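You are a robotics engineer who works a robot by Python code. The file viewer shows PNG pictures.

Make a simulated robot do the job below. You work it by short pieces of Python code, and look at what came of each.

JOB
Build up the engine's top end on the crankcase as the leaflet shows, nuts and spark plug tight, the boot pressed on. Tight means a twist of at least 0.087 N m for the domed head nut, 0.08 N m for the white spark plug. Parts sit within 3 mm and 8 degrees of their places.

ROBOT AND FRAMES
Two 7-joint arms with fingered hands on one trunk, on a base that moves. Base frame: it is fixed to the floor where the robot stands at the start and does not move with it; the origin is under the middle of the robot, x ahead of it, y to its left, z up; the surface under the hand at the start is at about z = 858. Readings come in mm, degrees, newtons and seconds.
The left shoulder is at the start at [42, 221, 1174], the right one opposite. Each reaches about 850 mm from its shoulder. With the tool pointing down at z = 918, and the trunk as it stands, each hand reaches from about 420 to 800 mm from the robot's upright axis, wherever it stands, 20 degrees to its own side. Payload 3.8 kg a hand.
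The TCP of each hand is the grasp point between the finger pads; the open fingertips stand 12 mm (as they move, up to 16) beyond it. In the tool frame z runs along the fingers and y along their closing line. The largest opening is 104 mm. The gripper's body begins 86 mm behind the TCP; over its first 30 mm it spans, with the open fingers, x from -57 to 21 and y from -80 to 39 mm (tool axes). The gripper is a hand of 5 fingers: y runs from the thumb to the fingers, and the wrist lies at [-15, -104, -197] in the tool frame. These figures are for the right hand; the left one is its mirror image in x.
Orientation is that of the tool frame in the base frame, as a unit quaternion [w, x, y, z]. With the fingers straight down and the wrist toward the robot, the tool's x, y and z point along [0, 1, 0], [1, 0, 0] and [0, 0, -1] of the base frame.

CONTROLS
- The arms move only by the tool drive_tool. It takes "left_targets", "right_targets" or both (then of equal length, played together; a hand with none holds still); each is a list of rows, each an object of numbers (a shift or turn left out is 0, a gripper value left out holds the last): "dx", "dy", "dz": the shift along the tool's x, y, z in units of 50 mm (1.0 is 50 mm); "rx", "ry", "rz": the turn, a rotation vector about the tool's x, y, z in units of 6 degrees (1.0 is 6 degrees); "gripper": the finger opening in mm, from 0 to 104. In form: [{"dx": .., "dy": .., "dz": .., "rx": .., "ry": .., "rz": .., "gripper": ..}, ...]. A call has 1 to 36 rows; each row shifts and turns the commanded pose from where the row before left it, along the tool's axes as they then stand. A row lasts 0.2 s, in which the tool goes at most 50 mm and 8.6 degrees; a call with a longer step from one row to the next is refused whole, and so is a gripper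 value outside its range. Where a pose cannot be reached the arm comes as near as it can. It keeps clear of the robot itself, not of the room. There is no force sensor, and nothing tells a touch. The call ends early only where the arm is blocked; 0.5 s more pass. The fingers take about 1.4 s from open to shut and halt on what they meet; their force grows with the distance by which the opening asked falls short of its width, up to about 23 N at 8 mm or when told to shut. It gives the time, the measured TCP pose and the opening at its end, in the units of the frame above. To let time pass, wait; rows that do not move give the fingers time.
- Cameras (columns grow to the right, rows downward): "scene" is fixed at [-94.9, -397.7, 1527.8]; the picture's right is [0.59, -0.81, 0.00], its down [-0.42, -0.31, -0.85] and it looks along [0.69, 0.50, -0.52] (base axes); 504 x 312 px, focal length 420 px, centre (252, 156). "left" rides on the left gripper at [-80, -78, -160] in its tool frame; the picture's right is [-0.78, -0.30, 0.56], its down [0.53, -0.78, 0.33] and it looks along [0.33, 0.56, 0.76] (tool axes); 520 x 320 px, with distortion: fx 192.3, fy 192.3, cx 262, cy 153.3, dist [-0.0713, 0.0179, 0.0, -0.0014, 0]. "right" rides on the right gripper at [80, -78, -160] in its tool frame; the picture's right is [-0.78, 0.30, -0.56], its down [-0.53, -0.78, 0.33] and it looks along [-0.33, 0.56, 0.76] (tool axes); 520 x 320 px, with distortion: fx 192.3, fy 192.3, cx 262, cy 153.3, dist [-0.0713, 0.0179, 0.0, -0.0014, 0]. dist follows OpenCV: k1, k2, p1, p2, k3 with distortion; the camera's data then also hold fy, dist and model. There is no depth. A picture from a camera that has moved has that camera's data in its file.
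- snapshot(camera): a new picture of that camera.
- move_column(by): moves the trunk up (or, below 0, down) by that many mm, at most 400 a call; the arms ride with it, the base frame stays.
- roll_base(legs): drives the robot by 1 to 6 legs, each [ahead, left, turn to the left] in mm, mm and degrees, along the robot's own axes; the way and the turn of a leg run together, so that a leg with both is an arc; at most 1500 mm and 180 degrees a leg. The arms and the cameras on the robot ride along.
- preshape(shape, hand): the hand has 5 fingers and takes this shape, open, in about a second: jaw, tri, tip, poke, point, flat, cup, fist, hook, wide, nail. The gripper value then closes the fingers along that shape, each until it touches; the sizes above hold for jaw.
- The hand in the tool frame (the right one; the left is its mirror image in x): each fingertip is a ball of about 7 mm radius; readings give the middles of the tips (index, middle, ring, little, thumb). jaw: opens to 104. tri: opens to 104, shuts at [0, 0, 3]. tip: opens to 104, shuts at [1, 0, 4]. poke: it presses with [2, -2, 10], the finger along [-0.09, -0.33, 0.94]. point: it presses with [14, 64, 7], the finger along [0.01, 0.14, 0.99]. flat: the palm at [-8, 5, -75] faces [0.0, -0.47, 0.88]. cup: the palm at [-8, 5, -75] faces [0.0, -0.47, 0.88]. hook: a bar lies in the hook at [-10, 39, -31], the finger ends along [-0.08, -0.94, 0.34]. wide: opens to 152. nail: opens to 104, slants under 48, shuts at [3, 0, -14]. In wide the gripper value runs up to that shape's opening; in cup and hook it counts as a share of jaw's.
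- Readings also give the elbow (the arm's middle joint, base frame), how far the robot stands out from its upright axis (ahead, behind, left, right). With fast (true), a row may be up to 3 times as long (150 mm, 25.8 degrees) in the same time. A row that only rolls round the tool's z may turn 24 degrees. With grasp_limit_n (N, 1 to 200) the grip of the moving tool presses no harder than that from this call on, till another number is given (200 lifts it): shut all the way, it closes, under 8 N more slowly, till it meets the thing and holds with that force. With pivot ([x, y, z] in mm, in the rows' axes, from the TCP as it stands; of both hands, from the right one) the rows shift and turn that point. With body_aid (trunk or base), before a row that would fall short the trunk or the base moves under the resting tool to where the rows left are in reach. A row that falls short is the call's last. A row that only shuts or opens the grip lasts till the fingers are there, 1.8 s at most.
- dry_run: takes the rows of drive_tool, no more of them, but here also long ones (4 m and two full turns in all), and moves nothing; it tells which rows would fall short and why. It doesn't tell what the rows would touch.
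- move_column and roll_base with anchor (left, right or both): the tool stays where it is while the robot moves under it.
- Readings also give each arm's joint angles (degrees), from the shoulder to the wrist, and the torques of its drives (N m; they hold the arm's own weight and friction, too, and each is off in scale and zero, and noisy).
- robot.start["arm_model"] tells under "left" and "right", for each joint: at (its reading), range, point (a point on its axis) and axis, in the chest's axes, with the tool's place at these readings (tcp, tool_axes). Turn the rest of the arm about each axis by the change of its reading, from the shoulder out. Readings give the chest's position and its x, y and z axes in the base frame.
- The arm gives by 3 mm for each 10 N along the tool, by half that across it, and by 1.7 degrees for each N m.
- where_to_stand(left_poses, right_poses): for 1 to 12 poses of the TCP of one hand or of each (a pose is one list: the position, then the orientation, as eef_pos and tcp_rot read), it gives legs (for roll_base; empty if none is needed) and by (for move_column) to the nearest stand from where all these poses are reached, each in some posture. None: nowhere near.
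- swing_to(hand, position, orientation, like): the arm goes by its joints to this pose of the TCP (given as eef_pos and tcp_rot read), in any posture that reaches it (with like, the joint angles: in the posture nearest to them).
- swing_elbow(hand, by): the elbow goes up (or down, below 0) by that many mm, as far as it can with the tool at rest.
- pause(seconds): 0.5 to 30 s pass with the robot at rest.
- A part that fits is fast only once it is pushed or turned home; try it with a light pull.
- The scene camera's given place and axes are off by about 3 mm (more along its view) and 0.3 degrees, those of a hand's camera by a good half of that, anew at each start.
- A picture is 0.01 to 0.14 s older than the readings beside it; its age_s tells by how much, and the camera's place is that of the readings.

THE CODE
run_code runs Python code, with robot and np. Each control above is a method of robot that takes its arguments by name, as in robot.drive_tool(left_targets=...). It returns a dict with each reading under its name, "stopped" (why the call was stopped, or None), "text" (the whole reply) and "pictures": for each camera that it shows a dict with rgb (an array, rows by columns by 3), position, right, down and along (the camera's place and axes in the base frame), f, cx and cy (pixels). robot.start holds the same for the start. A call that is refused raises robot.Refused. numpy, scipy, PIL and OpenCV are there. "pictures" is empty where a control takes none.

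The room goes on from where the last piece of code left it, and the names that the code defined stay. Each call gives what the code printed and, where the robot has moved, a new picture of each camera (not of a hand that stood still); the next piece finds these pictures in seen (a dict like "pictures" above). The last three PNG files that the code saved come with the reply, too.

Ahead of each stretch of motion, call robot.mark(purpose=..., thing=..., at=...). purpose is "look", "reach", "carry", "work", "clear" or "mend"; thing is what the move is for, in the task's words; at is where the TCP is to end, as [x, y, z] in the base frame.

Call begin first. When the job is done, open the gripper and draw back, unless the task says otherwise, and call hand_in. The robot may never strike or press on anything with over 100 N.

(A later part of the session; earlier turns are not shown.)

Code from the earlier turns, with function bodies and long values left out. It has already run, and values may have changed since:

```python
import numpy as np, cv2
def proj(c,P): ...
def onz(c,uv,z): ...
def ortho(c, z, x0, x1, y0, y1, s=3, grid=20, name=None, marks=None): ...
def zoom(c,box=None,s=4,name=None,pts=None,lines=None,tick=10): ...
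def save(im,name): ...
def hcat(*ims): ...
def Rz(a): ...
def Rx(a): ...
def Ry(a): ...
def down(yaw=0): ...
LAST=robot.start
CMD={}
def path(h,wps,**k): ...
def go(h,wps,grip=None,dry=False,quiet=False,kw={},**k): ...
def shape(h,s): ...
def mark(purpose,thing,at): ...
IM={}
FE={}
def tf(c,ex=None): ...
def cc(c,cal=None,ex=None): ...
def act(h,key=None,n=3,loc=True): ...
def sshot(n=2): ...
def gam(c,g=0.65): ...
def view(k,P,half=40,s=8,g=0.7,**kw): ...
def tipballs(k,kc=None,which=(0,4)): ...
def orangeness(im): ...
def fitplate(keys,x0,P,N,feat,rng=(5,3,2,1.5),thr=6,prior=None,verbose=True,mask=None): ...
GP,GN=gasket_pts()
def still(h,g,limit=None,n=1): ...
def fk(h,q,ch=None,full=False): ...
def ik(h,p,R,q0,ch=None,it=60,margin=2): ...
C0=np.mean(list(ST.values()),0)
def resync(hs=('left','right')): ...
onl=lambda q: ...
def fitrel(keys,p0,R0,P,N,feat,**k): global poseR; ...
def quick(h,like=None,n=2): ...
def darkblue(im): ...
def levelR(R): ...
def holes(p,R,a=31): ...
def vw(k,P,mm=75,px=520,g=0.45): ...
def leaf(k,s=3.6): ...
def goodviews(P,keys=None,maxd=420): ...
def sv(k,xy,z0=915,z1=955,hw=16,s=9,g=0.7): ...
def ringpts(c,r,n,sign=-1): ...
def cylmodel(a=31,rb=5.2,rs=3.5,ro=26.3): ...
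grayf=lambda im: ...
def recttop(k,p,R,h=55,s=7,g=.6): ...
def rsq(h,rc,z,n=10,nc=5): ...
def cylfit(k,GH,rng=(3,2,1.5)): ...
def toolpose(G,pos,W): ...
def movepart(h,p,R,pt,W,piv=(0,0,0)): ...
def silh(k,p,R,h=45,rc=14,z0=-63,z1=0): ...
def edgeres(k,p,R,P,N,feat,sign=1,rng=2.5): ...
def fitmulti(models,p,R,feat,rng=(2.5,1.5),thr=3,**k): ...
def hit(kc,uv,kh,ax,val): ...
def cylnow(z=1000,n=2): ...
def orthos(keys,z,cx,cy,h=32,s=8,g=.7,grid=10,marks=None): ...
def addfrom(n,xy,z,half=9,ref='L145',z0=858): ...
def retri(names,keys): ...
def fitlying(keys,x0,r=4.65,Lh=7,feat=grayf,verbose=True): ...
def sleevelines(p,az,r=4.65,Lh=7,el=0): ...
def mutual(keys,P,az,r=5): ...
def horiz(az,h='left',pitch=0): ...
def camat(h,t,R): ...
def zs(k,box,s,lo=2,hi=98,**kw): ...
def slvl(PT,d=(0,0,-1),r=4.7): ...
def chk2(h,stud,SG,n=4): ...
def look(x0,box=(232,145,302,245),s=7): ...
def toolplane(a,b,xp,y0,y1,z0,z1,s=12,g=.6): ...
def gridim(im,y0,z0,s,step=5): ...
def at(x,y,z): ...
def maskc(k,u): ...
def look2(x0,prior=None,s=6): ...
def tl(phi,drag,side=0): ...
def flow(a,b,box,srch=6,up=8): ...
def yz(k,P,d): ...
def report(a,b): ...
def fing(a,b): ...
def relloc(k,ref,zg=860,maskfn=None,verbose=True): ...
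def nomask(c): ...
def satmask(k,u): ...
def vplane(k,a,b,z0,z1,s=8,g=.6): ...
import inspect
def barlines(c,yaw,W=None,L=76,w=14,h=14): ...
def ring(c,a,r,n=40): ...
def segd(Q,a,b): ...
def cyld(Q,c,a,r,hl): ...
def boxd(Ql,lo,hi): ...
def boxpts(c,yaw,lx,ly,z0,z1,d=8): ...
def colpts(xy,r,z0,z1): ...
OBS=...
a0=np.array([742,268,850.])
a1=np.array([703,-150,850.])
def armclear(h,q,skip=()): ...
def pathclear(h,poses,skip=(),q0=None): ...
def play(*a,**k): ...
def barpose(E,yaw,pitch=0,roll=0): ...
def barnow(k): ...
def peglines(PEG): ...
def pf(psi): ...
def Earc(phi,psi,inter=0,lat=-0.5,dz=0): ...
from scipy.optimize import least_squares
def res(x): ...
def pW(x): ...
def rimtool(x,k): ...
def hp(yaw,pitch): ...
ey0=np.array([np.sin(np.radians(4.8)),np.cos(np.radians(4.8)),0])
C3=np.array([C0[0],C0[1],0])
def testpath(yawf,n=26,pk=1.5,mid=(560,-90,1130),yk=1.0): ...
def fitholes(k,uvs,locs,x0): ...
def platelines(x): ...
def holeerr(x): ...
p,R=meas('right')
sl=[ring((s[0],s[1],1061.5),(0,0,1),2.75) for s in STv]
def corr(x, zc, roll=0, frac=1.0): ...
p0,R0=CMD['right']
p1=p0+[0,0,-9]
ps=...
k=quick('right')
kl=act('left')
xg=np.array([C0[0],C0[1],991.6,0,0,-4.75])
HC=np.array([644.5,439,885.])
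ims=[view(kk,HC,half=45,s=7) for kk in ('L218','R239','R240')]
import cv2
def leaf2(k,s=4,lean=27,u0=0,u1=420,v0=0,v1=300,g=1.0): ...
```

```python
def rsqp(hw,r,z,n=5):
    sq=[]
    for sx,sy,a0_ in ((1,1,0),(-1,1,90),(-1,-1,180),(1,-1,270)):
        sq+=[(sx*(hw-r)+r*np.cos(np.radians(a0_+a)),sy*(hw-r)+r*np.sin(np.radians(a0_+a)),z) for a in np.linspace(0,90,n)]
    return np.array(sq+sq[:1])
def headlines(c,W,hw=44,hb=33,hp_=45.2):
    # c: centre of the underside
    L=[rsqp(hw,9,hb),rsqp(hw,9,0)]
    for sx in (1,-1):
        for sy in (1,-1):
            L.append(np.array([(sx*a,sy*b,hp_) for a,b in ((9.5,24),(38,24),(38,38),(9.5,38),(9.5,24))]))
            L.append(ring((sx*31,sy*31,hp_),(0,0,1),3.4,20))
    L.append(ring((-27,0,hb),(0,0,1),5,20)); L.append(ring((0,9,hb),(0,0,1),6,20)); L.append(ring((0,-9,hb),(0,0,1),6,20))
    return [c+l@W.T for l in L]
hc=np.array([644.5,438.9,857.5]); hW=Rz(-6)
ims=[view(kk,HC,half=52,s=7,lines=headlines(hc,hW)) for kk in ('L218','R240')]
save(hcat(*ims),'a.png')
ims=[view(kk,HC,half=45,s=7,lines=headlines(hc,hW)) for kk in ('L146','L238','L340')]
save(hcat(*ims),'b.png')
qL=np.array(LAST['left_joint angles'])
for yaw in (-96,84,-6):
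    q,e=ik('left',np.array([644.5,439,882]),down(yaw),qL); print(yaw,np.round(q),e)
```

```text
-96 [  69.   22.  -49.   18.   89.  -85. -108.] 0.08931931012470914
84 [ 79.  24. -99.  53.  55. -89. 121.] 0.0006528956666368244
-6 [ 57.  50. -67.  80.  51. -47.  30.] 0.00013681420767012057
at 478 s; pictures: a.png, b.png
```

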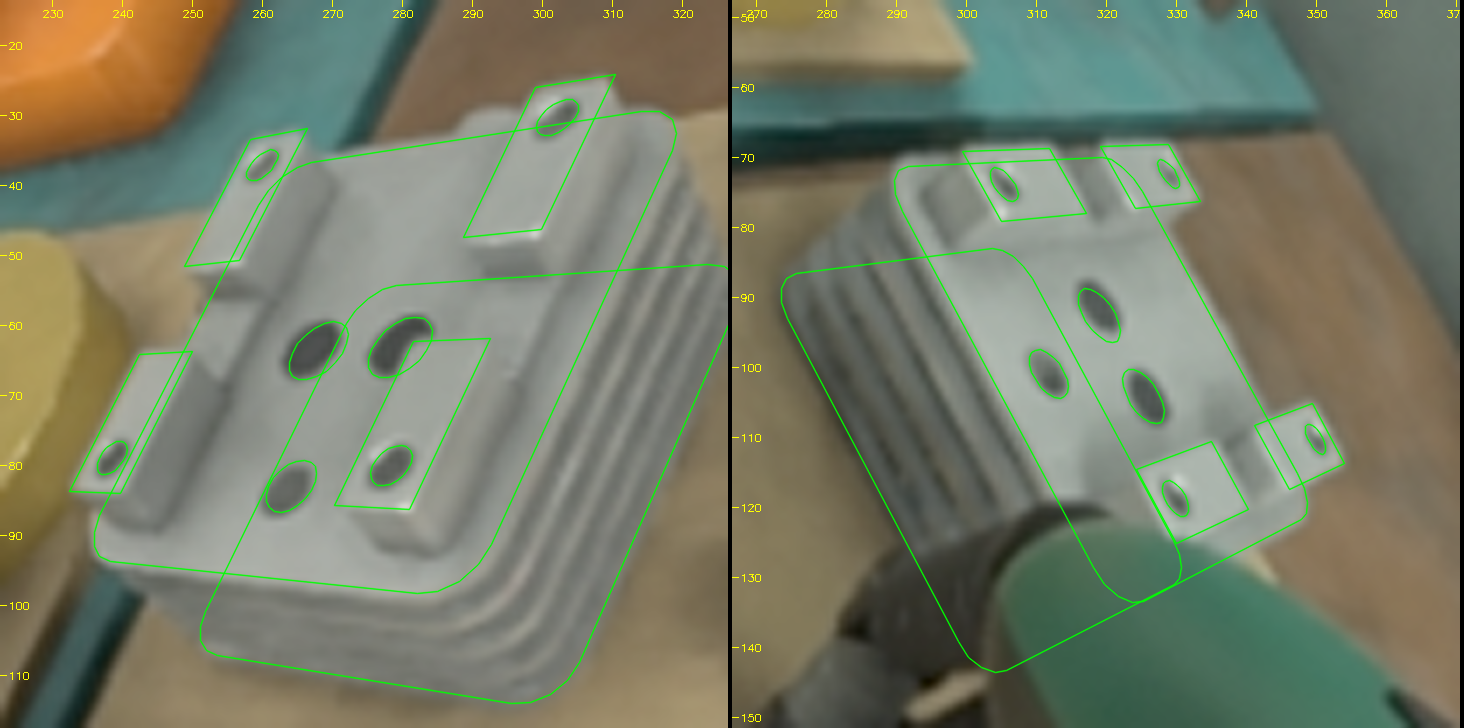

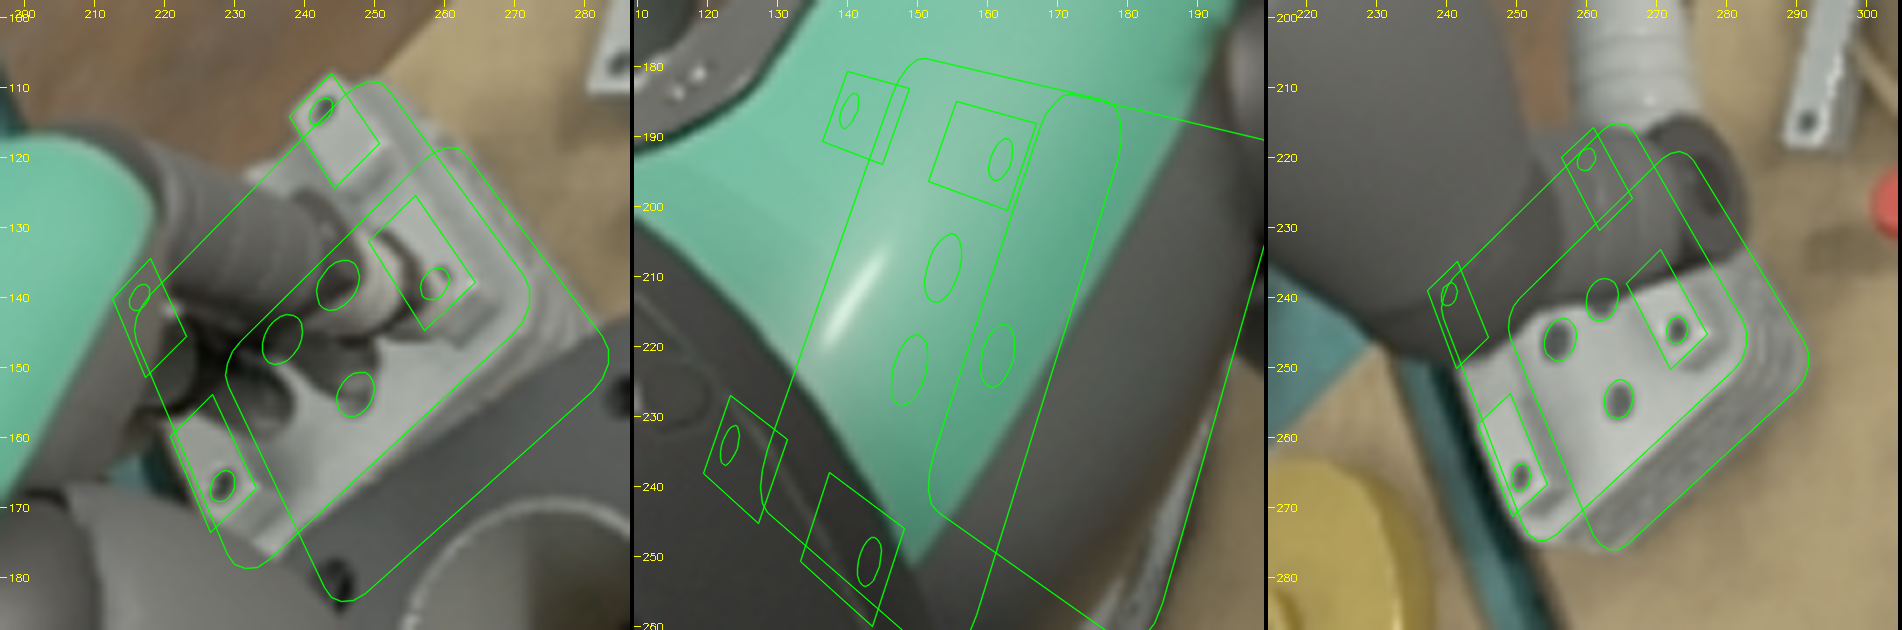

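```python
save(ortho(gam('L340',0.7),857.5,480,780,260,620,s=3,grid=20),'a.png')
ks=sshot(); save(zoom(gam(ks,0.7),(100,80,220,190),s=8),'b.png')
Rh=down(-96)@Ry(8); print(np.round(Rh,2))
ph=hc+[0,0,33]-Rh@np.array([3,0,-9.]); print(ph)
q,e=ik('left',ph,Rh,qL); print(np.round(q),e)
q,e=ik('left',ph,down(-96)@Ry(-8),qL); print(np.round(q),e)
q,e=ik('left',np.array([C0[0],C0[1],1110]),Rh,q); print(np.round(q),e)
```

```text
[[ 0.98 -0.1   0.14]
 [-0.1  -0.99 -0.01]
 [ 0.14  0.   -0.99]]
[642.79 439.08 881.17]
[  71.   23.  -65.   17.  107.  -81. -115.] 0.0009531601536234154
[  72.   21.  -60.   15.   97.  -87. -105.] 0.16790221037027445
[ 81.  31. -67.  91.  98. -73. -42.] 6.213901849848334e-05
at 478 s; pictures: a.png, b.png
```

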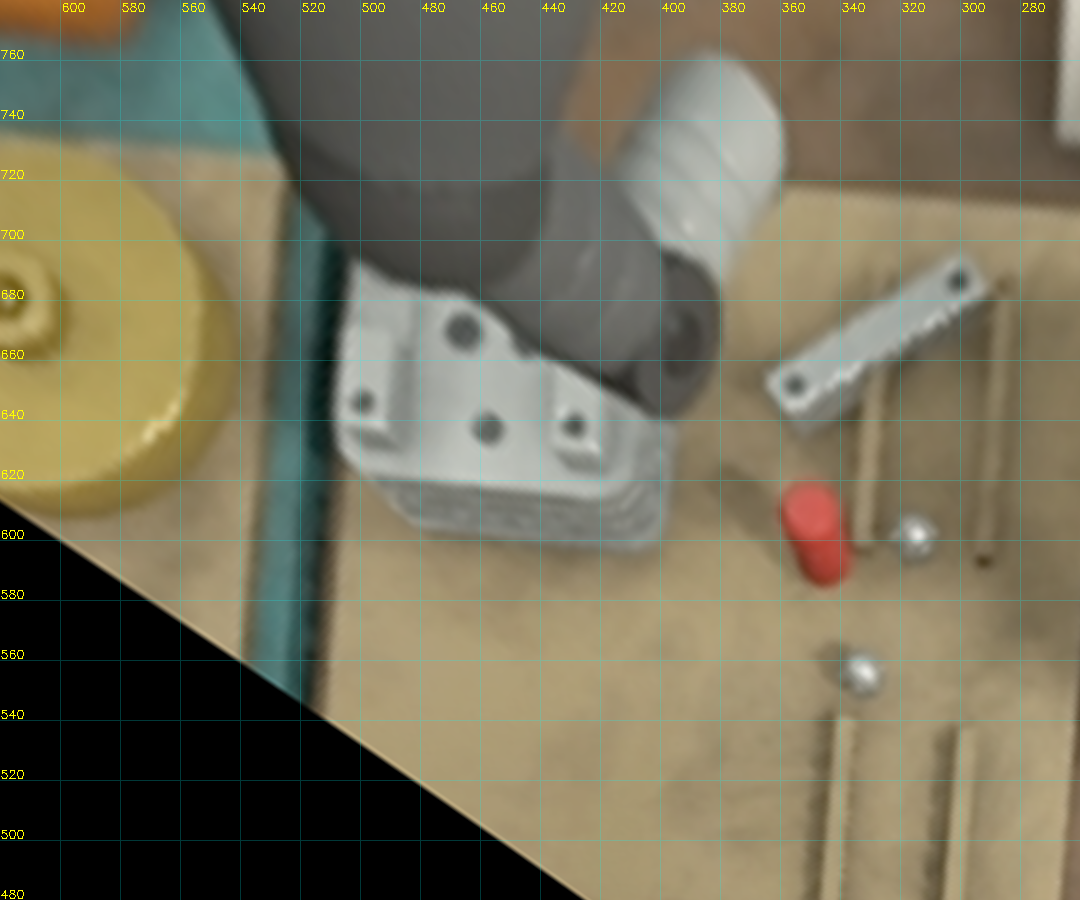

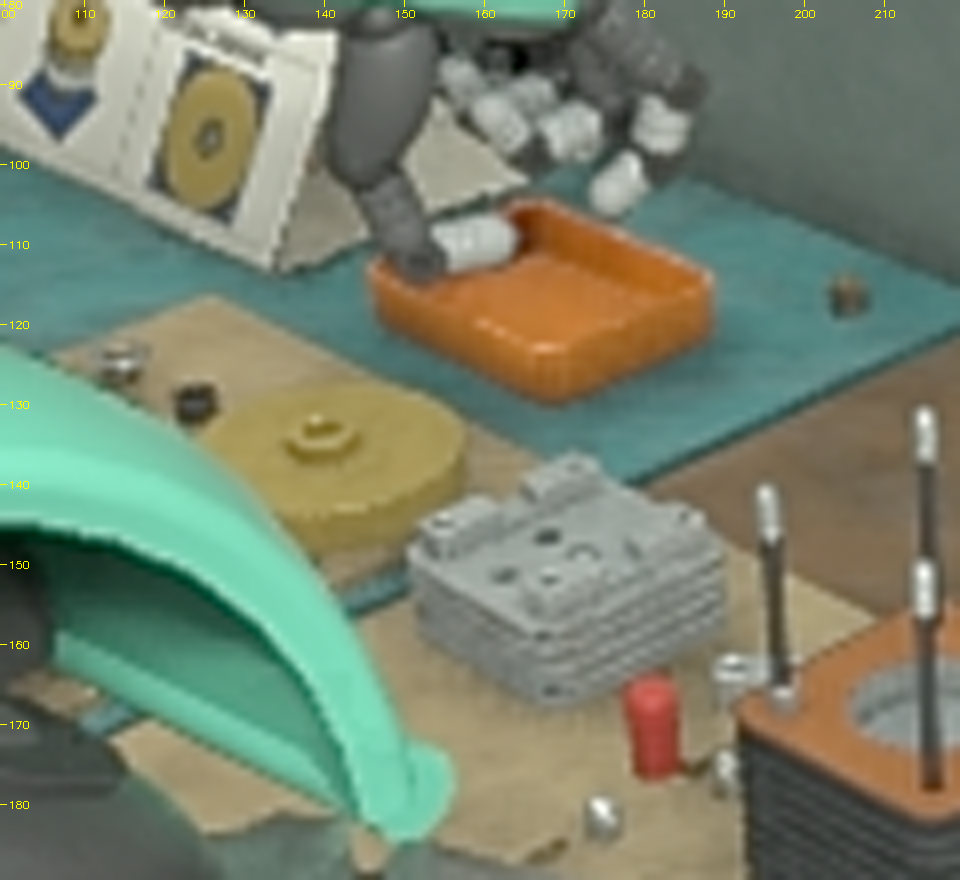

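```python
for lean in (0,8,14):
    Rh=down(-96)@Ry(lean); ph=hc+[0,0,33]-Rh@np.array([3,0,-9.])
    ps=path('left',[((600,400,1020),down(-70)@Ry(lean/2)),(ph+[0,0,55],Rh),(ph,Rh)])
    print(lean,len(ps),pathclear('left',ps,skip=('head',))); r=play({'left':ps},dry=True)
    qq,e=ik('left',ph,Rh,qL); P,T,pts,ax=fk('left',qq,full=True); print(np.round(qq),np.linalg.norm(pts[5]-pts[1]).round(0),np.round(pts[5]))
qq=qL.copy(); 
for j4 in (2,20,40,60):
    qq[3]=j4; P,T,pts,ax=fk('left',qq,full=True); print(j4,np.linalg.norm(pts[5]-pts[1]).round(0))
```

```text
0 14 ((91.7, 'body', 'boot', 13, 0.1), array([  71.,   21.,  -55.,   16.,   94.,  -85., -109.]))
left hand would fall short: row 12, 13 (row 12: the arm is stretched; short by 16.0 mm and 2.0 degrees; the last pose is in reach with the trunk moved by -150.0 mm; with body_aid the robot looks for a place from which the rows are in reach)
left fingertips at the last pose, as now bent (base frame): [[638.0, 416.0, 895.0], [652.0, 439.0, 929.0], [667.0, 441.0, 937.0], [680.0, 441.0, 944.0], [643.0, 456.0, 897.0]]
[  69.   22.  -49.   19.   89.  -86. -108.] 622.0 [ 645.  535. 1085.]
8 14 ((91.2, 'body', 'boot', 13, 0.0), array([  71.,   23.,  -62.,   16.,  104.,  -81., -115.]))
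every row is in reach
left fingertips at the last pose, as now bent (base frame): [[638.0, 416.0, 894.0], [647.0, 440.0, 929.0], [660.0, 441.0, 939.0], [672.0, 442.0, 948.0], [642.0, 456.0, 896.0]]
[  71.   23.  -65.   17.  107.  -81. -115.] 622.0 [ 641.  544. 1079.]
14 14 ((87.5, 'body', 'boot', 13, 0.0), array([  64.,   34.,  -61.,   38.,  106.,  -74., -110.]))
every row is in reach
left fingertips at the last pose, as now bent (base frame): [[638.0, 417.0, 893.0], [642.0, 440.0, 929.0], [655.0, 442.0, 940.0], [666.0, 443.0, 950.0], [641.0, 456.0, 895.0]]
[  65.   34.  -64.   38.  108.  -73. -110.] 606.0 [ 622.  546. 1076.]
2 621.0
20 621.0
40 603.0
60 567.0
at 478 s; pictures: scene
```

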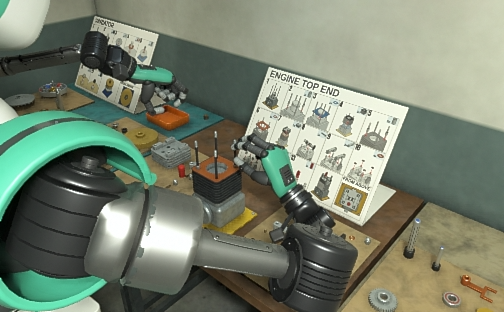

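```python
Rh=down(-96)@Ry(12); ph=hc+[0,0,33]-Rh@np.array([3,0,-11.]); print(ph)
mark('reach','cylinder head',ph)
shape('left','jaw')
pl=path('left',[((595,395,1025),down(-68)@Ry(6)),(ph+[0,0,45],Rh)])
pr=path('right',[((521,50,1078),hp(85.2,84))],nmin=len(pl))
print(len(pl),len(pr),pathclear('left',pl),pathclear('right',pr))
play({'left':pl,'right':pr},{'left':[104]*len(pl),'right':[20]*len(pr)})
kl=act('left'); print(kl)
save(view(kl,HC,half=80,s=6,lines=headlines(hc,hW)),'a.png')
```

```text
[643.86 438.97 879.12]
left pos [ 544.2  313.3 1085.5] err [-0.8 -1.7  0.5] rot err [-0.34 -0.38 -0.08] grip 95.5 jaw q [ 64.  64. -59. 123.  55. -58.  36.]
   tips [[-6.0, 56.8, 2.8], [11.3, 52.1, 5.4], [27.0, 51.0, 2.0], [43.1, 45.0, -12.8], [-1.3, -58.2, 2.1]]
t 478.8 stopped None
12 12 ((88.9, 'body', 'head', 11, 0.0), array([  68.,   36.,  -61.,   42.,  105.,  -78., -104.])) ((46.8, 'fore', 'plug', 0, 0.0), array([  62.,   50.,  -90.,   74., -151.,  -80., -130.]))
left pos [644.  437.6 924.3] err [ 0.14 -1.37  0.18] rot err [-0.18 -0.29 -0.13] grip 97.8 jaw q [  66.   36.  -58.   43.  103.  -79. -104.]
right pos [ 523.1   50.5 1077.3] err [ 2.1  0.5 -0.7] rot err [-0.06  0.49  0.15] grip 19.6 tri q [  62.   50.  -89.   74. -151.  -80. -130.]
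t 482.9 stopped None
L342 n 95 ex [ 1.49  0.06  0.57 -0.05 -0.11  0.  ] sd [0.13 0.13 0.17] med 0.16
   L342 tool [645.49 437.66 924.87] - cmd [ 1.63 -1.31  0.75] rot [ 0.04 -0.6  -0.21]
L342
at 484 s; pictures: scene, right, left, a.png
```

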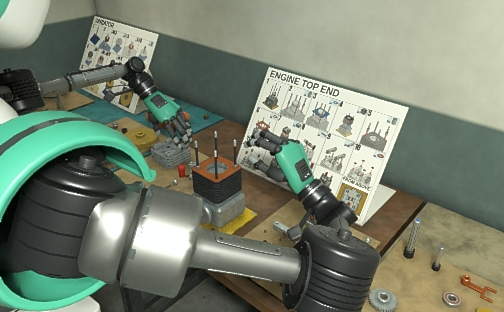

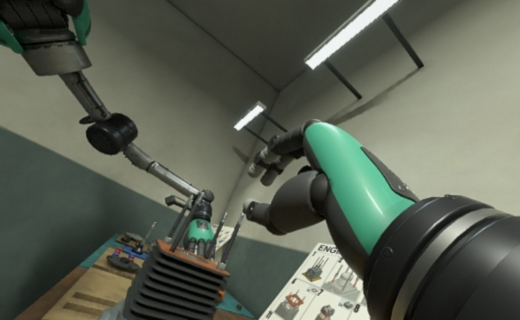

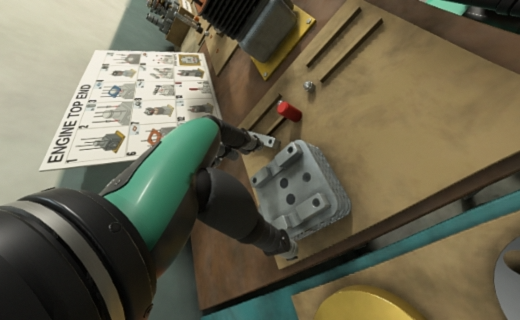

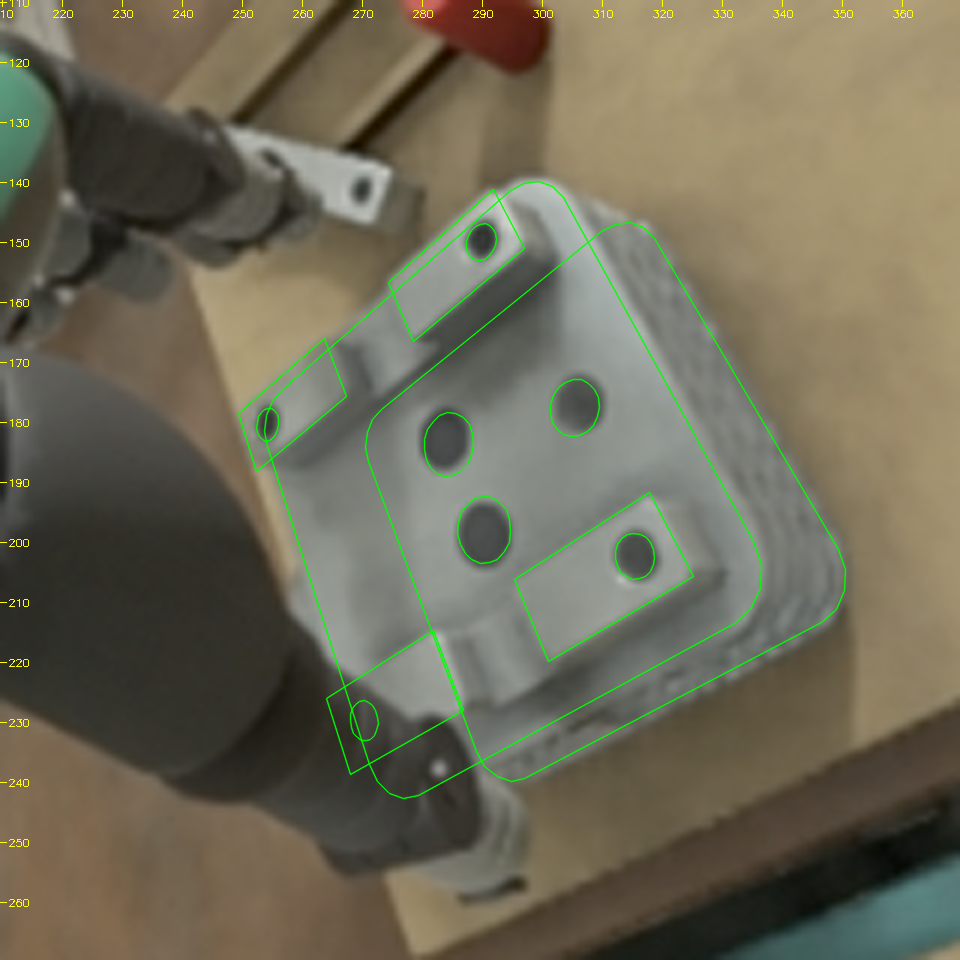

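```python
print(LAST['left_fingertips'],LAST['left_gripper_width'])
r=robot.snapshot(camera='left'); print(r['left_fingertips'],r['left_gripper_width'])
p,R=tf(kl); print('head in tool',R.T@(hc+[0,0,33]-p))
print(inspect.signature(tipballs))
save(view(kl,p,half=75,s=6,lines=tipballs(kl)),'a.png')
```

```text
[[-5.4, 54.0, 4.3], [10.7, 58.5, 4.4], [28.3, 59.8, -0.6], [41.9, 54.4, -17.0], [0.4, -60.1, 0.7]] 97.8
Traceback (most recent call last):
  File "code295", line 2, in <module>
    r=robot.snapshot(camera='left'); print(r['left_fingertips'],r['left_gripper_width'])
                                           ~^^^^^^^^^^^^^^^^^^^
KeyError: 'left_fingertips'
at 486 s; pictures: none, as the robot has not moved
```

```python
go('left',[(ph+[-1.2,0.6,-0.5],Rh)],v=16)
kl=act('left'); print(kl,LAST['left_fingertips'])
p,R=tf(kl); print('head in tool',R.T@(hc+[0,0,33]-p))
save(view(kl,HC,half=80,s=6,lines=headlines(hc,hW)),'a.png')
```

```text
left pos [644.6 436.3 878.9] err [ 1.94 -3.27  0.28] rot err [-0.29 -0.28 -0.14] grip 97.8 jaw q [  64.   31.  -57.   34.  102.  -77. -110.]
t 489.6 stopped None
L343 n 100 ex [ 0.26  1.12  0.73 -0.03 -0.1  -0.1 ] sd [0.2  0.14 0.16] med 0.18
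   L343 tool [644.86 437.42 879.63] - cmd [ 2.2  -2.15  1.01] rot [ 0.02 -0.62 -0.21]
L343 [[-5.8, 56.9, 2.4], [10.7, 58.5, 4.4], [28.3, 59.8, -0.6], [41.9, 54.4, -17.0], [0.4, -60.1, 0.7]]
head in tool [  1.87  -1.45 -10.72]
at 490 s; pictures: scene, left, a.png
```

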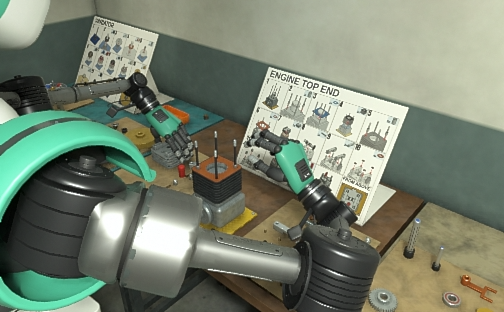

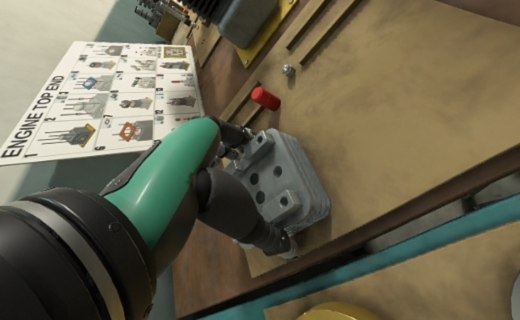

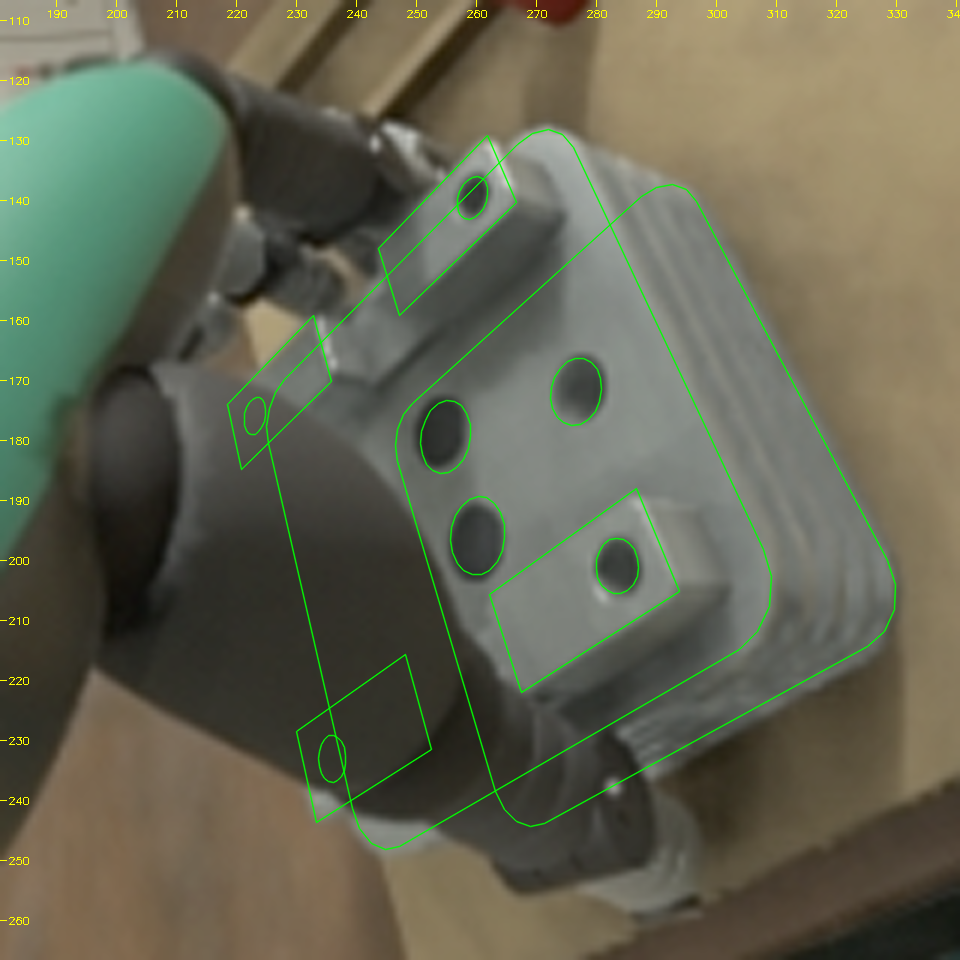

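```python
for nm in ('hd1','hd2','hd3','hd4'):
    if nm in FE: FE.pop(nm)
print(list(FE.keys()))
still('left',0,200)
print(LAST['left_fingertips'])
p0,R0=CMD['left']
mark('carry','cylinder head',[C0[0],C0[1],1100])
go('left',[(p0+[0,0,24],R0)],v=10)
kl=act('left'); print(kl,LAST['left_fingertips'])
p,R=tf(kl)
Hrel=(Rh.T@(hc-np.array([644.86,437.42,879.63])),Rh.T@hW)
c=p+R@Hrel[0]; W=R@Hrel[1]
save(view(kl,c+[0,0,28],half=80,s=6,lines=headlines(c,W)),'a.png')
```

```text
['lf0_0', 'lf0_1', 'lf0_2', 'lf0_3', 'lf0_4', 'lf0_5', 'lf0_6', 'lf0_7', 'lf0_8', 'lf1_0', 'lf1_1', 'lf1_2', 'lf1_3', 'lf1_4', 'lf1_5', 'lf1_6', 'lf1_7', 'lf1_8', 'lf2_0', 'lf2_1', 'lf2_2', 'lf2_3', 'lf2_4', 'lf2_5', 'lf2_6', 'lf2_7', 'lf2_8', 'lf3_0', 'lf3_1', 'lf3_2', 'lf3_3', 'lf3_4', 'lf3_5', 'lf3_6', 'lf3_7', 'lf3_8', 'lf4_0', 'lf4_1', 'lf4_2', 'lf4_3', 'lf4_4', 'lf4_5', 'lf4_6', 'lf4_7', 'lf4_8', 'lf5_0', 'lf5_2', 'lf5_3', 'lf5_4', 'lf5_5', 'lf5_6', 'lf5_7', 'lf5_8', 'lf6_0', 'lf6_1', 'lf6_2', 'lf6_3', 'lf6_4', 'lf6_5', 'lf6_6', 'lf6_7', 'lf6_8', 'lf7_0', 'lf7_2', 'lf7_3', 'lf7_4', 'lf7_5', 'lf7_6', 'lf7_7', 'lf7_8', 'lf8_0', 'lf8_1', 'lf8_2', 'lf8_3', 'lf8_4', 'lf8_5', 'lf8_6', 'lf8_7', 'lf8_8', 'lf9_0', 'lf9_1', 'lf9_2', 'lf9_3', 'lf9_4', 'lf9_5', 'lf9_6', 'lf9_7', 'lf9_8', 'lf10_0', 'lf10_1', 'lf10_2', 'lf10_3', 'lf10_4', 'lf10_5', 'lf10_6', 'lf10_8', 'lf11_0', 'lf11_1', 'lf11_2', 'lf11_3', 'lf11_4', 'lf11_5', 'lf11_6', 'lf11_7', 'lf12_0', 'lf12_1', 'lf12_2', 'lf12_3', 'lf12_4', 'lf12_5', 'lf12_6', 'lf12_7', 'lf12_8', 'w1', 'w2', 'w3', 'w4', 'trNL', 'trFL', 'ltFR', 'yNL', 'yNR', 'yFR', 'yFL', 'cap1a', 'cap1b', 'ltNR', 'boltNL', 'boltFL', 'cap2a', 'cap2b']
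left pos [643.3 436.1 879.5] err [ 0.64 -3.47  0.88] rot err [-0.06 -0.3  -0.11] grip 93.2 jaw q [  64.   31.  -57.   34.  102.  -77. -110.]
t 490.8 stopped None
   tips [-6.1, 55.6, 3.8] [10.9, 48.5, 3.9] [-0.1, -57.8, 2.6]
[[-6.1, 55.6, 3.8], [10.9, 48.5, 3.9], [27.2, 48.9, -0.5], [43.9, 46.4, -14.7], [-0.1, -57.8, 2.6]]
left pos [644.6 436.4 903.2] err [ 1.94 -3.17  0.58] rot err [-0.29 -0.17 -0.14] grip 91.3 jaw q [  66.   34.  -60.   40.  104.  -77. -106.]
t 492.8 stopped None
L344 n 97 ex [-0.08 -0.19  0.06 -0.12 -0.06 -0.04] sd [0.21 0.15 0.16] med 0.16
   L344 tool [644.52 436.21 903.26] - cmd [ 1.87 -3.36  0.64] rot [-0.   -0.53 -0.11]
L344 [[-6.0, 51.5, 5.0], [11.2, 46.1, 4.0], [27.1, 46.4, -0.3], [42.4, 44.2, -13.0], [0.4, -55.4, 2.9]]
at 493 s; pictures: scene, left, a.png
```

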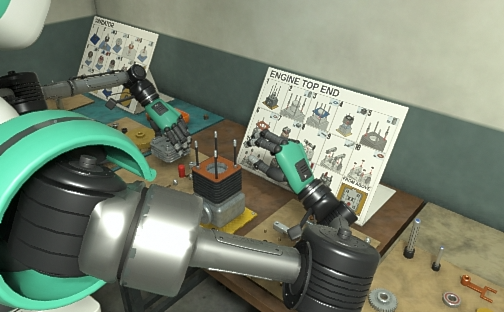

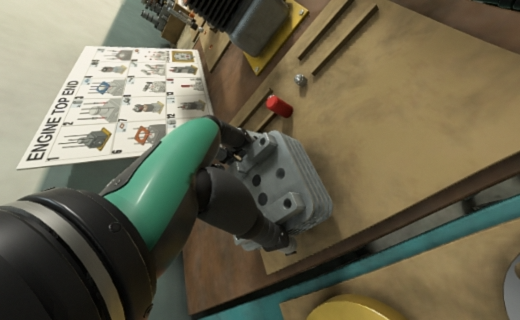

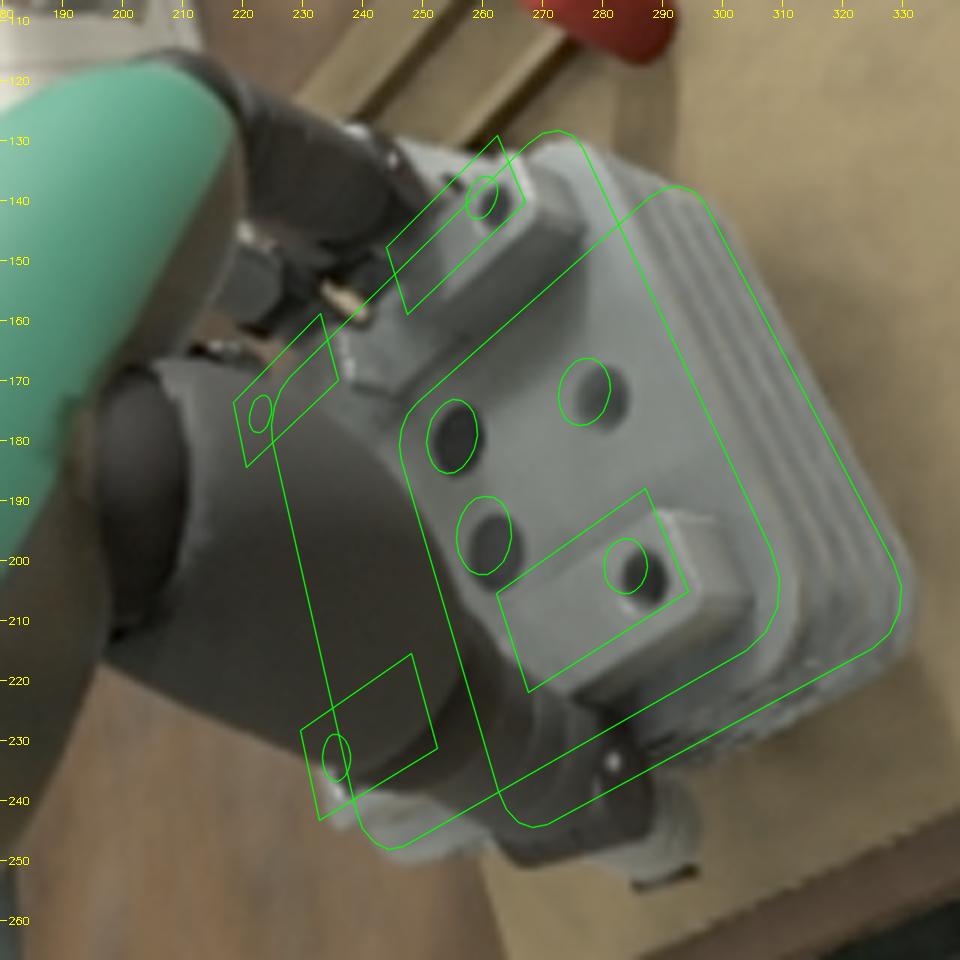

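```python
print(GP[:3],GN[:3],GP[-3:],GN[-3:])
def holemodel(lst):
    P=[];N=[]
    for (x,y,z,r) in lst:
        for a in np.linspace(0,2*np.pi,16,endpoint=False):
            P.append((x+r*np.cos(a),y+r*np.sin(a),z)); N.append((-np.cos(a),-np.sin(a),0))
    return np.array(P),np.array(N)
HP,HN=holemodel([(-31,31,45.2,3.4),(-31,-31,45.2,3.4),(-27,0,33,5),(0,9,33,6),(0,-9,33,6)])
x0=np.array([644.5,438.9,857.5,0,0,-6.])
xh0=fitplate(['L343'],x0,HP,HN,grayf); xh0=fitplate(['L342'],x0,HP,HN,grayf)
xh=fitplate([kl],np.concatenate([c+[-1,1.5,0],[0,0,-6]]),HP,HN,grayf)
save(view(kl,c+[0,0,28],half=80,s=6,lines=headlines(xh[:3],pW(xh))),'a.png')
```

```text
[[ 43.   -34.     0.  ]
 [ 43.   -28.77   0.  ]
 [ 43.   -23.54   0.  ]] [[1. 0. 0.]
 [1. 0. 0.]
 [1. 0. 0.]] [[-32.16 -34.57   0.  ]
 [-29.84 -34.57   0.  ]
 [-27.97 -33.2    0.  ]] [[ 0.31  0.95  0.  ]
 [-0.31  0.95  0.  ]
 [-0.81  0.59  0.  ]]
plate [642.85 442.14 860.84   1.29  -0.73  -5.52] n [('L343', 78)] med 0.27 sd [0.34 0.49 0.38 0.26 0.2  0.18]
plate [642.69 441.8  861.62   1.22  -0.53  -5.7 ] n [('L342', 80)] med 0.35 sd [0.43 0.65 0.62 0.43 0.29 0.21]
plate [642.9  442.61 882.44   1.11  -1.33  -5.33] n [('L344', 76)] med 0.22 sd [0.32 0.44 0.36 0.26 0.19 0.17]
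at 493 s; pictures: a.png
```

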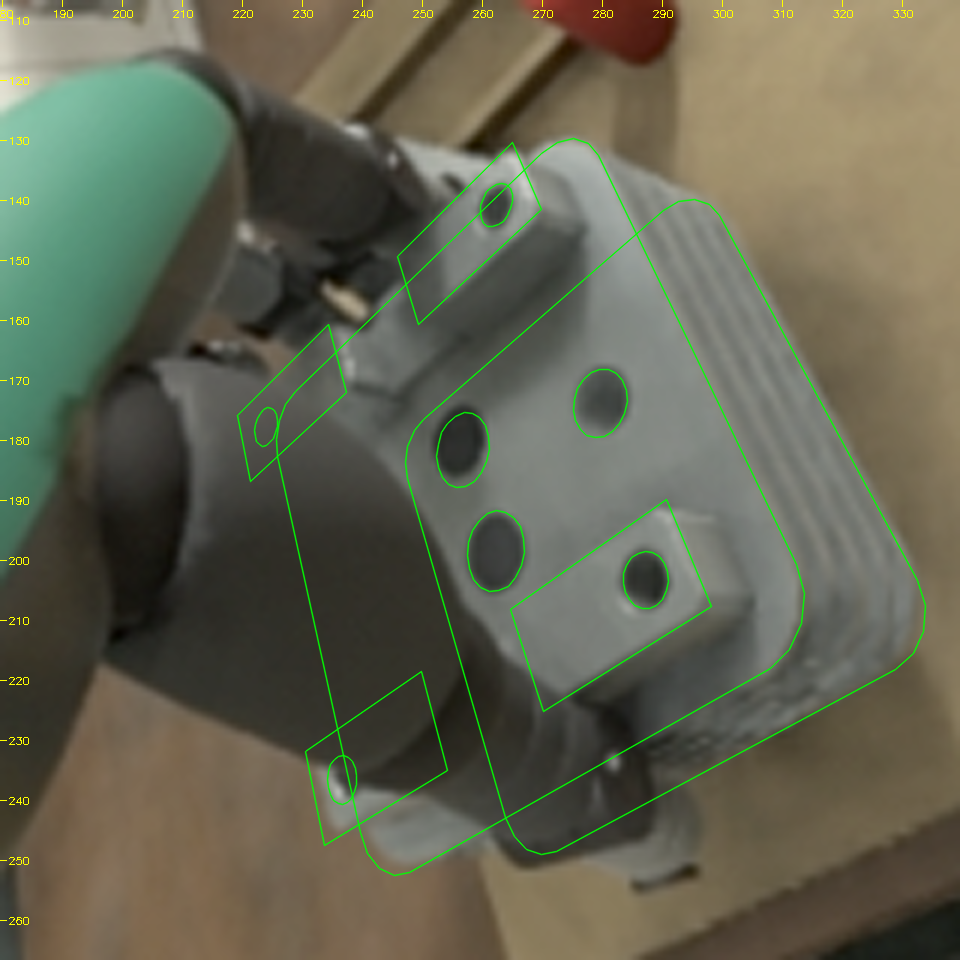

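```python
from scipy.ndimage import map_coordinates, gaussian_filter
def edgepts(k,P,N,feat=grayf,rng=2.5,sign=-1,thr=4):
    # sub-pixel edge points along projected normals; sign -1: brighter inside the material
    c=cc(k); F=gaussian_filter(feat(IM[k]['rgb']).astype(float),0.5) if callable(feat) else feat
    u=proj(c,P); n=proj(c,P+0.3*N)-u; n/=np.linalg.norm(n,axis=1)[:,None]
    s=np.linspace(-rng,rng,int(rng*10)+1); out=[]; ok=[]
    for a,b in zip(u,n):
        q=a+np.outer(s,b); v=map_coordinates(F,[q[:,1]-PO,q[:,0]-PO],order=3,mode='nearest',prefilter=False); g=np.gradient(v,s)*sign
        i=int(np.argmax(g)); w=np.clip(g-0.6*g[i],0,None); w[np.abs(s-s[i])>1.5]=0
        ok.append(g[i]>thr and 0<i<len(s)-1); out.append(a+b*((w@s)/w.sum() if w.sum()>0 else 0))
    return np.array(out),np.array(ok)
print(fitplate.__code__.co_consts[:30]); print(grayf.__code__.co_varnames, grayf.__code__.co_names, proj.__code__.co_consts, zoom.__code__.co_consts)
```

```text
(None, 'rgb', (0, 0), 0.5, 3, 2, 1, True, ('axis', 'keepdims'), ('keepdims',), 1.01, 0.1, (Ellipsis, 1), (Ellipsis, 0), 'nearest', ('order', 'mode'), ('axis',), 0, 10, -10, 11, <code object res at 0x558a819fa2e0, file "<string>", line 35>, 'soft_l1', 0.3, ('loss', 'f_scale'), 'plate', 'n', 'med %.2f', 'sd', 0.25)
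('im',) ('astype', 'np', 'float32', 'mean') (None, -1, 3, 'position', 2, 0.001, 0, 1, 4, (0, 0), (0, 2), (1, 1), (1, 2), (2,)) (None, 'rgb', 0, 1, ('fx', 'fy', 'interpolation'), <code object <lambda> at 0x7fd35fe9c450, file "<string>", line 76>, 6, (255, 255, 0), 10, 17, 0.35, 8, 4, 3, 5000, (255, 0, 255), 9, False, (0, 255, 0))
at 493 s; pictures: none, as the robot has not moved
```

```python
PO=0
HL=[(-31,31,45.2,3.4),(-31,-31,45.2,3.4),(31,31,45.2,3.4),(31,-31,45.2,3.4),(-27,0,33,5),(0,9,33,6),(0,-9,33,6)]
def holeuv(k,h,c,W):
    P,N=holemodel([h]); P=c+P@W.T; N=N@W.T
    for it in range(2):
        e,ok=edgepts(k,P,N,rng=2.0)
        if ok.sum()<10: return None
        Q=np.array([onz(cc(k),a,P[0,2]) for a in e[ok]])[:,:2]
        s=least_squares(lambda v:np.linalg.norm(Q-v[:2],axis=1)-v[2],[Q[:,0].mean(),Q[:,1].mean(),h[3]],loss='soft_l1',f_scale=0.2)
        cen=np.array([s.x[0],s.x[1],P[0,2]]); P=cen-N*s.x[2]
    return cen,s.x[2],np.median(np.abs(s.fun))
for h in HL:
    print(h)
    for kk in ('L342','L343','L218','R240','L214'):
        r=holeuv(kk,h,hc,hW)
        if r is not None and r[2]<0.35: print('   ',kk,np.round(hW.T@(r[0]-hc),2),round(r[1],2),round(r[2],2))
```

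```text
(-31, 31, 45.2, 3.4)
    L342 [-31.4   31.08  45.2 ] 3.64 0.08
    L343 [-31.29  31.17  45.2 ] 3.47 0.14
    L218 [-31.28  30.52  45.2 ] 3.35 0.11
    R240 [-31.05  30.66  45.2 ] 2.99 0.26
    L214 [-31.08  31.15  45.2 ] 3.55 0.19
(-31, -31, 45.2, 3.4)
    L342 [-31.66 -31.25  45.2 ] 3.42 0.04
    L343 [-31.59 -31.15  45.2 ] 3.34 0.1
    L218 [-31.48 -31.25  45.2 ] 3.5 0.09
    R240 [-31.05 -31.47  45.2 ] 2.9 0.27
    L214 [-31.24 -30.87  45.2 ] 3.55 0.09
(31, 31, 45.2, 3.4)
    L218 [30.27 30.15 45.2 ] 3.17 0.27
    L214 [30.56 30.6  45.2 ] 3.4 0.17
(31, -31, 45.2, 3.4)
    L342 [ 30.74 -31.39  45.2 ] 3.21 0.06
    L218 [ 30.26 -31.33  45.2 ] 3.43 0.16
    L214 [ 30.67 -31.15  45.2 ] 3.43 0.18
(-27, 0, 33, 5)
    L342 [-28.3   -0.08  33.  ] 4.91 0.06
    L343 [-28.09   0.    33.  ] 4.85 0.1
    L218 [-28.15   0.45  33.  ] 4.87 0.07
    R240 [-27.25   0.18  33.  ] 4.65 0.18
    L214 [-27.78   0.7   33.  ] 4.93 0.04
(0, 9, 33, 6)
    L342 [ 0.48  9.86 33.  ] 5.91 0.07
    L343 [ 0.7   9.86 33.  ] 6.02 0.08
    L218 [ 0.31 10.74 33.  ] 5.95 0.15
    R240 [ 1.48 10.75 33.  ] 6.01 0.32
    L214 [ 0.68 11.19 33.  ] 6.11 0.16
(0, -9, 33, 6)
    L342 [  0.44 -10.35  33.  ] 5.89 0.08
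    L343 [  0.67 -10.43  33.  ] 6.1 0.16
    L218 [ 0.42 -9.   33.  ] 5.9 0.14
    R240 [ 1.41 -9.56 33.  ] 5.97 0.29
    L214 [ 0.77 -8.85 33.  ] 6.1 0.16
at 493 s; pictures: none, as the robot has not moved
```

```python
HM=[]
for h in [(-31,31,45.2,3.4),(-31,-31,45.2,3.4),(31,31,45.2,3.4),(31,-31,45.2,3.4),(-28,0,33,5),(0.5,10,33,6),(0.5,-10,33,6)]:
    A_=np.zeros((3,3)); b_=np.zeros(3); rs=[]
    for kk in ('L342','L343','L218','L214'):
        r=holeuv(kk,h,hc,hW)
        if r is not None and r[2]<0.2:
            o=np.array(cc(kk)['position']); d=(r[0]-o)/np.linalg.norm(r[0]-o); M=np.eye(3)-np.outer(d,d); A_+=M; b_+=M@o; rs.append(r[1])
    if len(rs)>2:
        X=np.linalg.solve(A_,b_); HM.append(np.append(hW.T@(X-hc),np.mean(rs))); print(np.round(HM[-1],2))
```

```text
[-31.16  31.04  45.03   3.5 ]
[-31.55 -31.2   45.27   3.45]
[ 30.49 -31.27  45.26   3.36]
[-28.3    0.12  33.34   4.89]
[ 0.   10.19 33.64  5.99]
[-0.13 -9.87 33.83  6.01]
at 493 s; pictures: none, as the robot has not moved
```

```python
HP,HN=holemodel([(-30.85,31.1,45.1,3.5),(-31.15,-31.1,45.25,3.42),(-27.95,0.2,33.35,4.89),(0.35,10.25,33.65,6),(0.25,-9.8,33.8,6)])
x0=np.array([644.15,438.8,857.5,0,0,-6.])
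fitplate(['L343'],x0,HP,HN,grayf); fitplate(['L342'],x0,HP,HN,grayf)
xh=fitplate([kl],xh,HP,HN,grayf)
p,R=tf(kl); Hrel=(R.T@(xh[:3]-p),R.T@pW(xh)); print(Hrel[0])
def headpose(c,yaw=-4.75):
    R=Rz(yaw)@Hrel[1].T; return np.array(c,float)-R@Hrel[0],R
wps=[headpose((635,425,960),-6),headpose((580,300,1085),-5.3),headpose((535,180,1088)),headpose((C0[0],C0[1],1077))]
ps=path('left',wps,v=34); print(len(ps),pathclear('left',ps,skip=('head',)))
Qh=np.vstack([rsqp(45,9,0),rsqp(45,9,33)])
print([int(min(np.linalg.norm((p+R@Hrel[0]+Qh@(R@Hrel[1]).T)[:,None]-OBS[o][None],axis=2).min() for o in ('studs','cyl','leaflet','boot'))) for p,R in ps])
```

```text
plate [644.22 438.98 857.72  -0.02  -0.22  -6.12] n [('L343', 80)] med 0.10 sd [0.23 0.31 0.27 0.19 0.16 0.12]
plate [643.92 439.12 858.11   0.06  -0.18  -6.07] n [('L342', 80)] med 0.10 sd [0.28 0.39 0.41 0.3  0.22 0.15]
plate [644.29 439.27 879.23  -0.32  -0.86  -6.08] n [('L344', 80)] med 0.10 sd [0.23 0.31 0.27 0.2  0.16 0.13]
[-5.76 -3.   23.33]
14 ((119.4, 'body', 'studs', 13, 0.0), array([ 78.,  32., -65.,  95.,  92., -72., -40.]))
[47, 54, 72, 93, 115, 122, 105, 84, 62, 36, 25, 32, 20, 19]
at 493 s; pictures: none, as the robot has not moved
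```

```python
play({'left':ps})
kl=act('left'); k=quick('right'); print(kl,k,LAST['left_fingertips'])
p,R=tf(kl); xg=np.concatenate([p+R@Hrel[0],[0,0,-4.75]])
xh=fitplate([kl],xg,HP,HN,grayf)
save(hcat(view(kl,C3+[0,0,1080],half=85,s=5,lines=headlines(xh[:3],pW(xh))+sl),view(k,C3+[0,0,1060],half=55,s=8,lines=headlines(xh[:3],pW(xh))[:2]+sl)),'a.png')
```

```text
left pos [ 530.5  150.9 1103.3] err [-0.06 -2.93  2.3 ] rot err [-0.2  -0.37 -0.39] grip 91.0 jaw q [ 78.  32. -66.  95.  92. -71. -40.]
t 496.2 stopped None
L345 n 37 ex [ 1.09 -0.62  0.75 -0.11 -0.01 -0.02] sd [0.27 0.24 0.26] med 0.17
   L345 tool [ 531.59  150.28 1104.05] - cmd [ 1.02 -3.55  3.05] rot [-0.15 -0.71 -0.46]
L345 R346 [[-5.1, 50.7, 5.2], [10.6, 48.2, 4.0], [26.7, 47.6, 0.9], [42.9, 46.5, -13.3], [-1.9, -52.2, 3.7]]
plate [ 530.63  150.89 1079.36   -0.13    0.06   -4.82] n [('L345', 78)] med 0.09 sd [0.24 0.32 0.28 0.2  0.16 0.12]
at 496 s; pictures: scene, left, a.png
```

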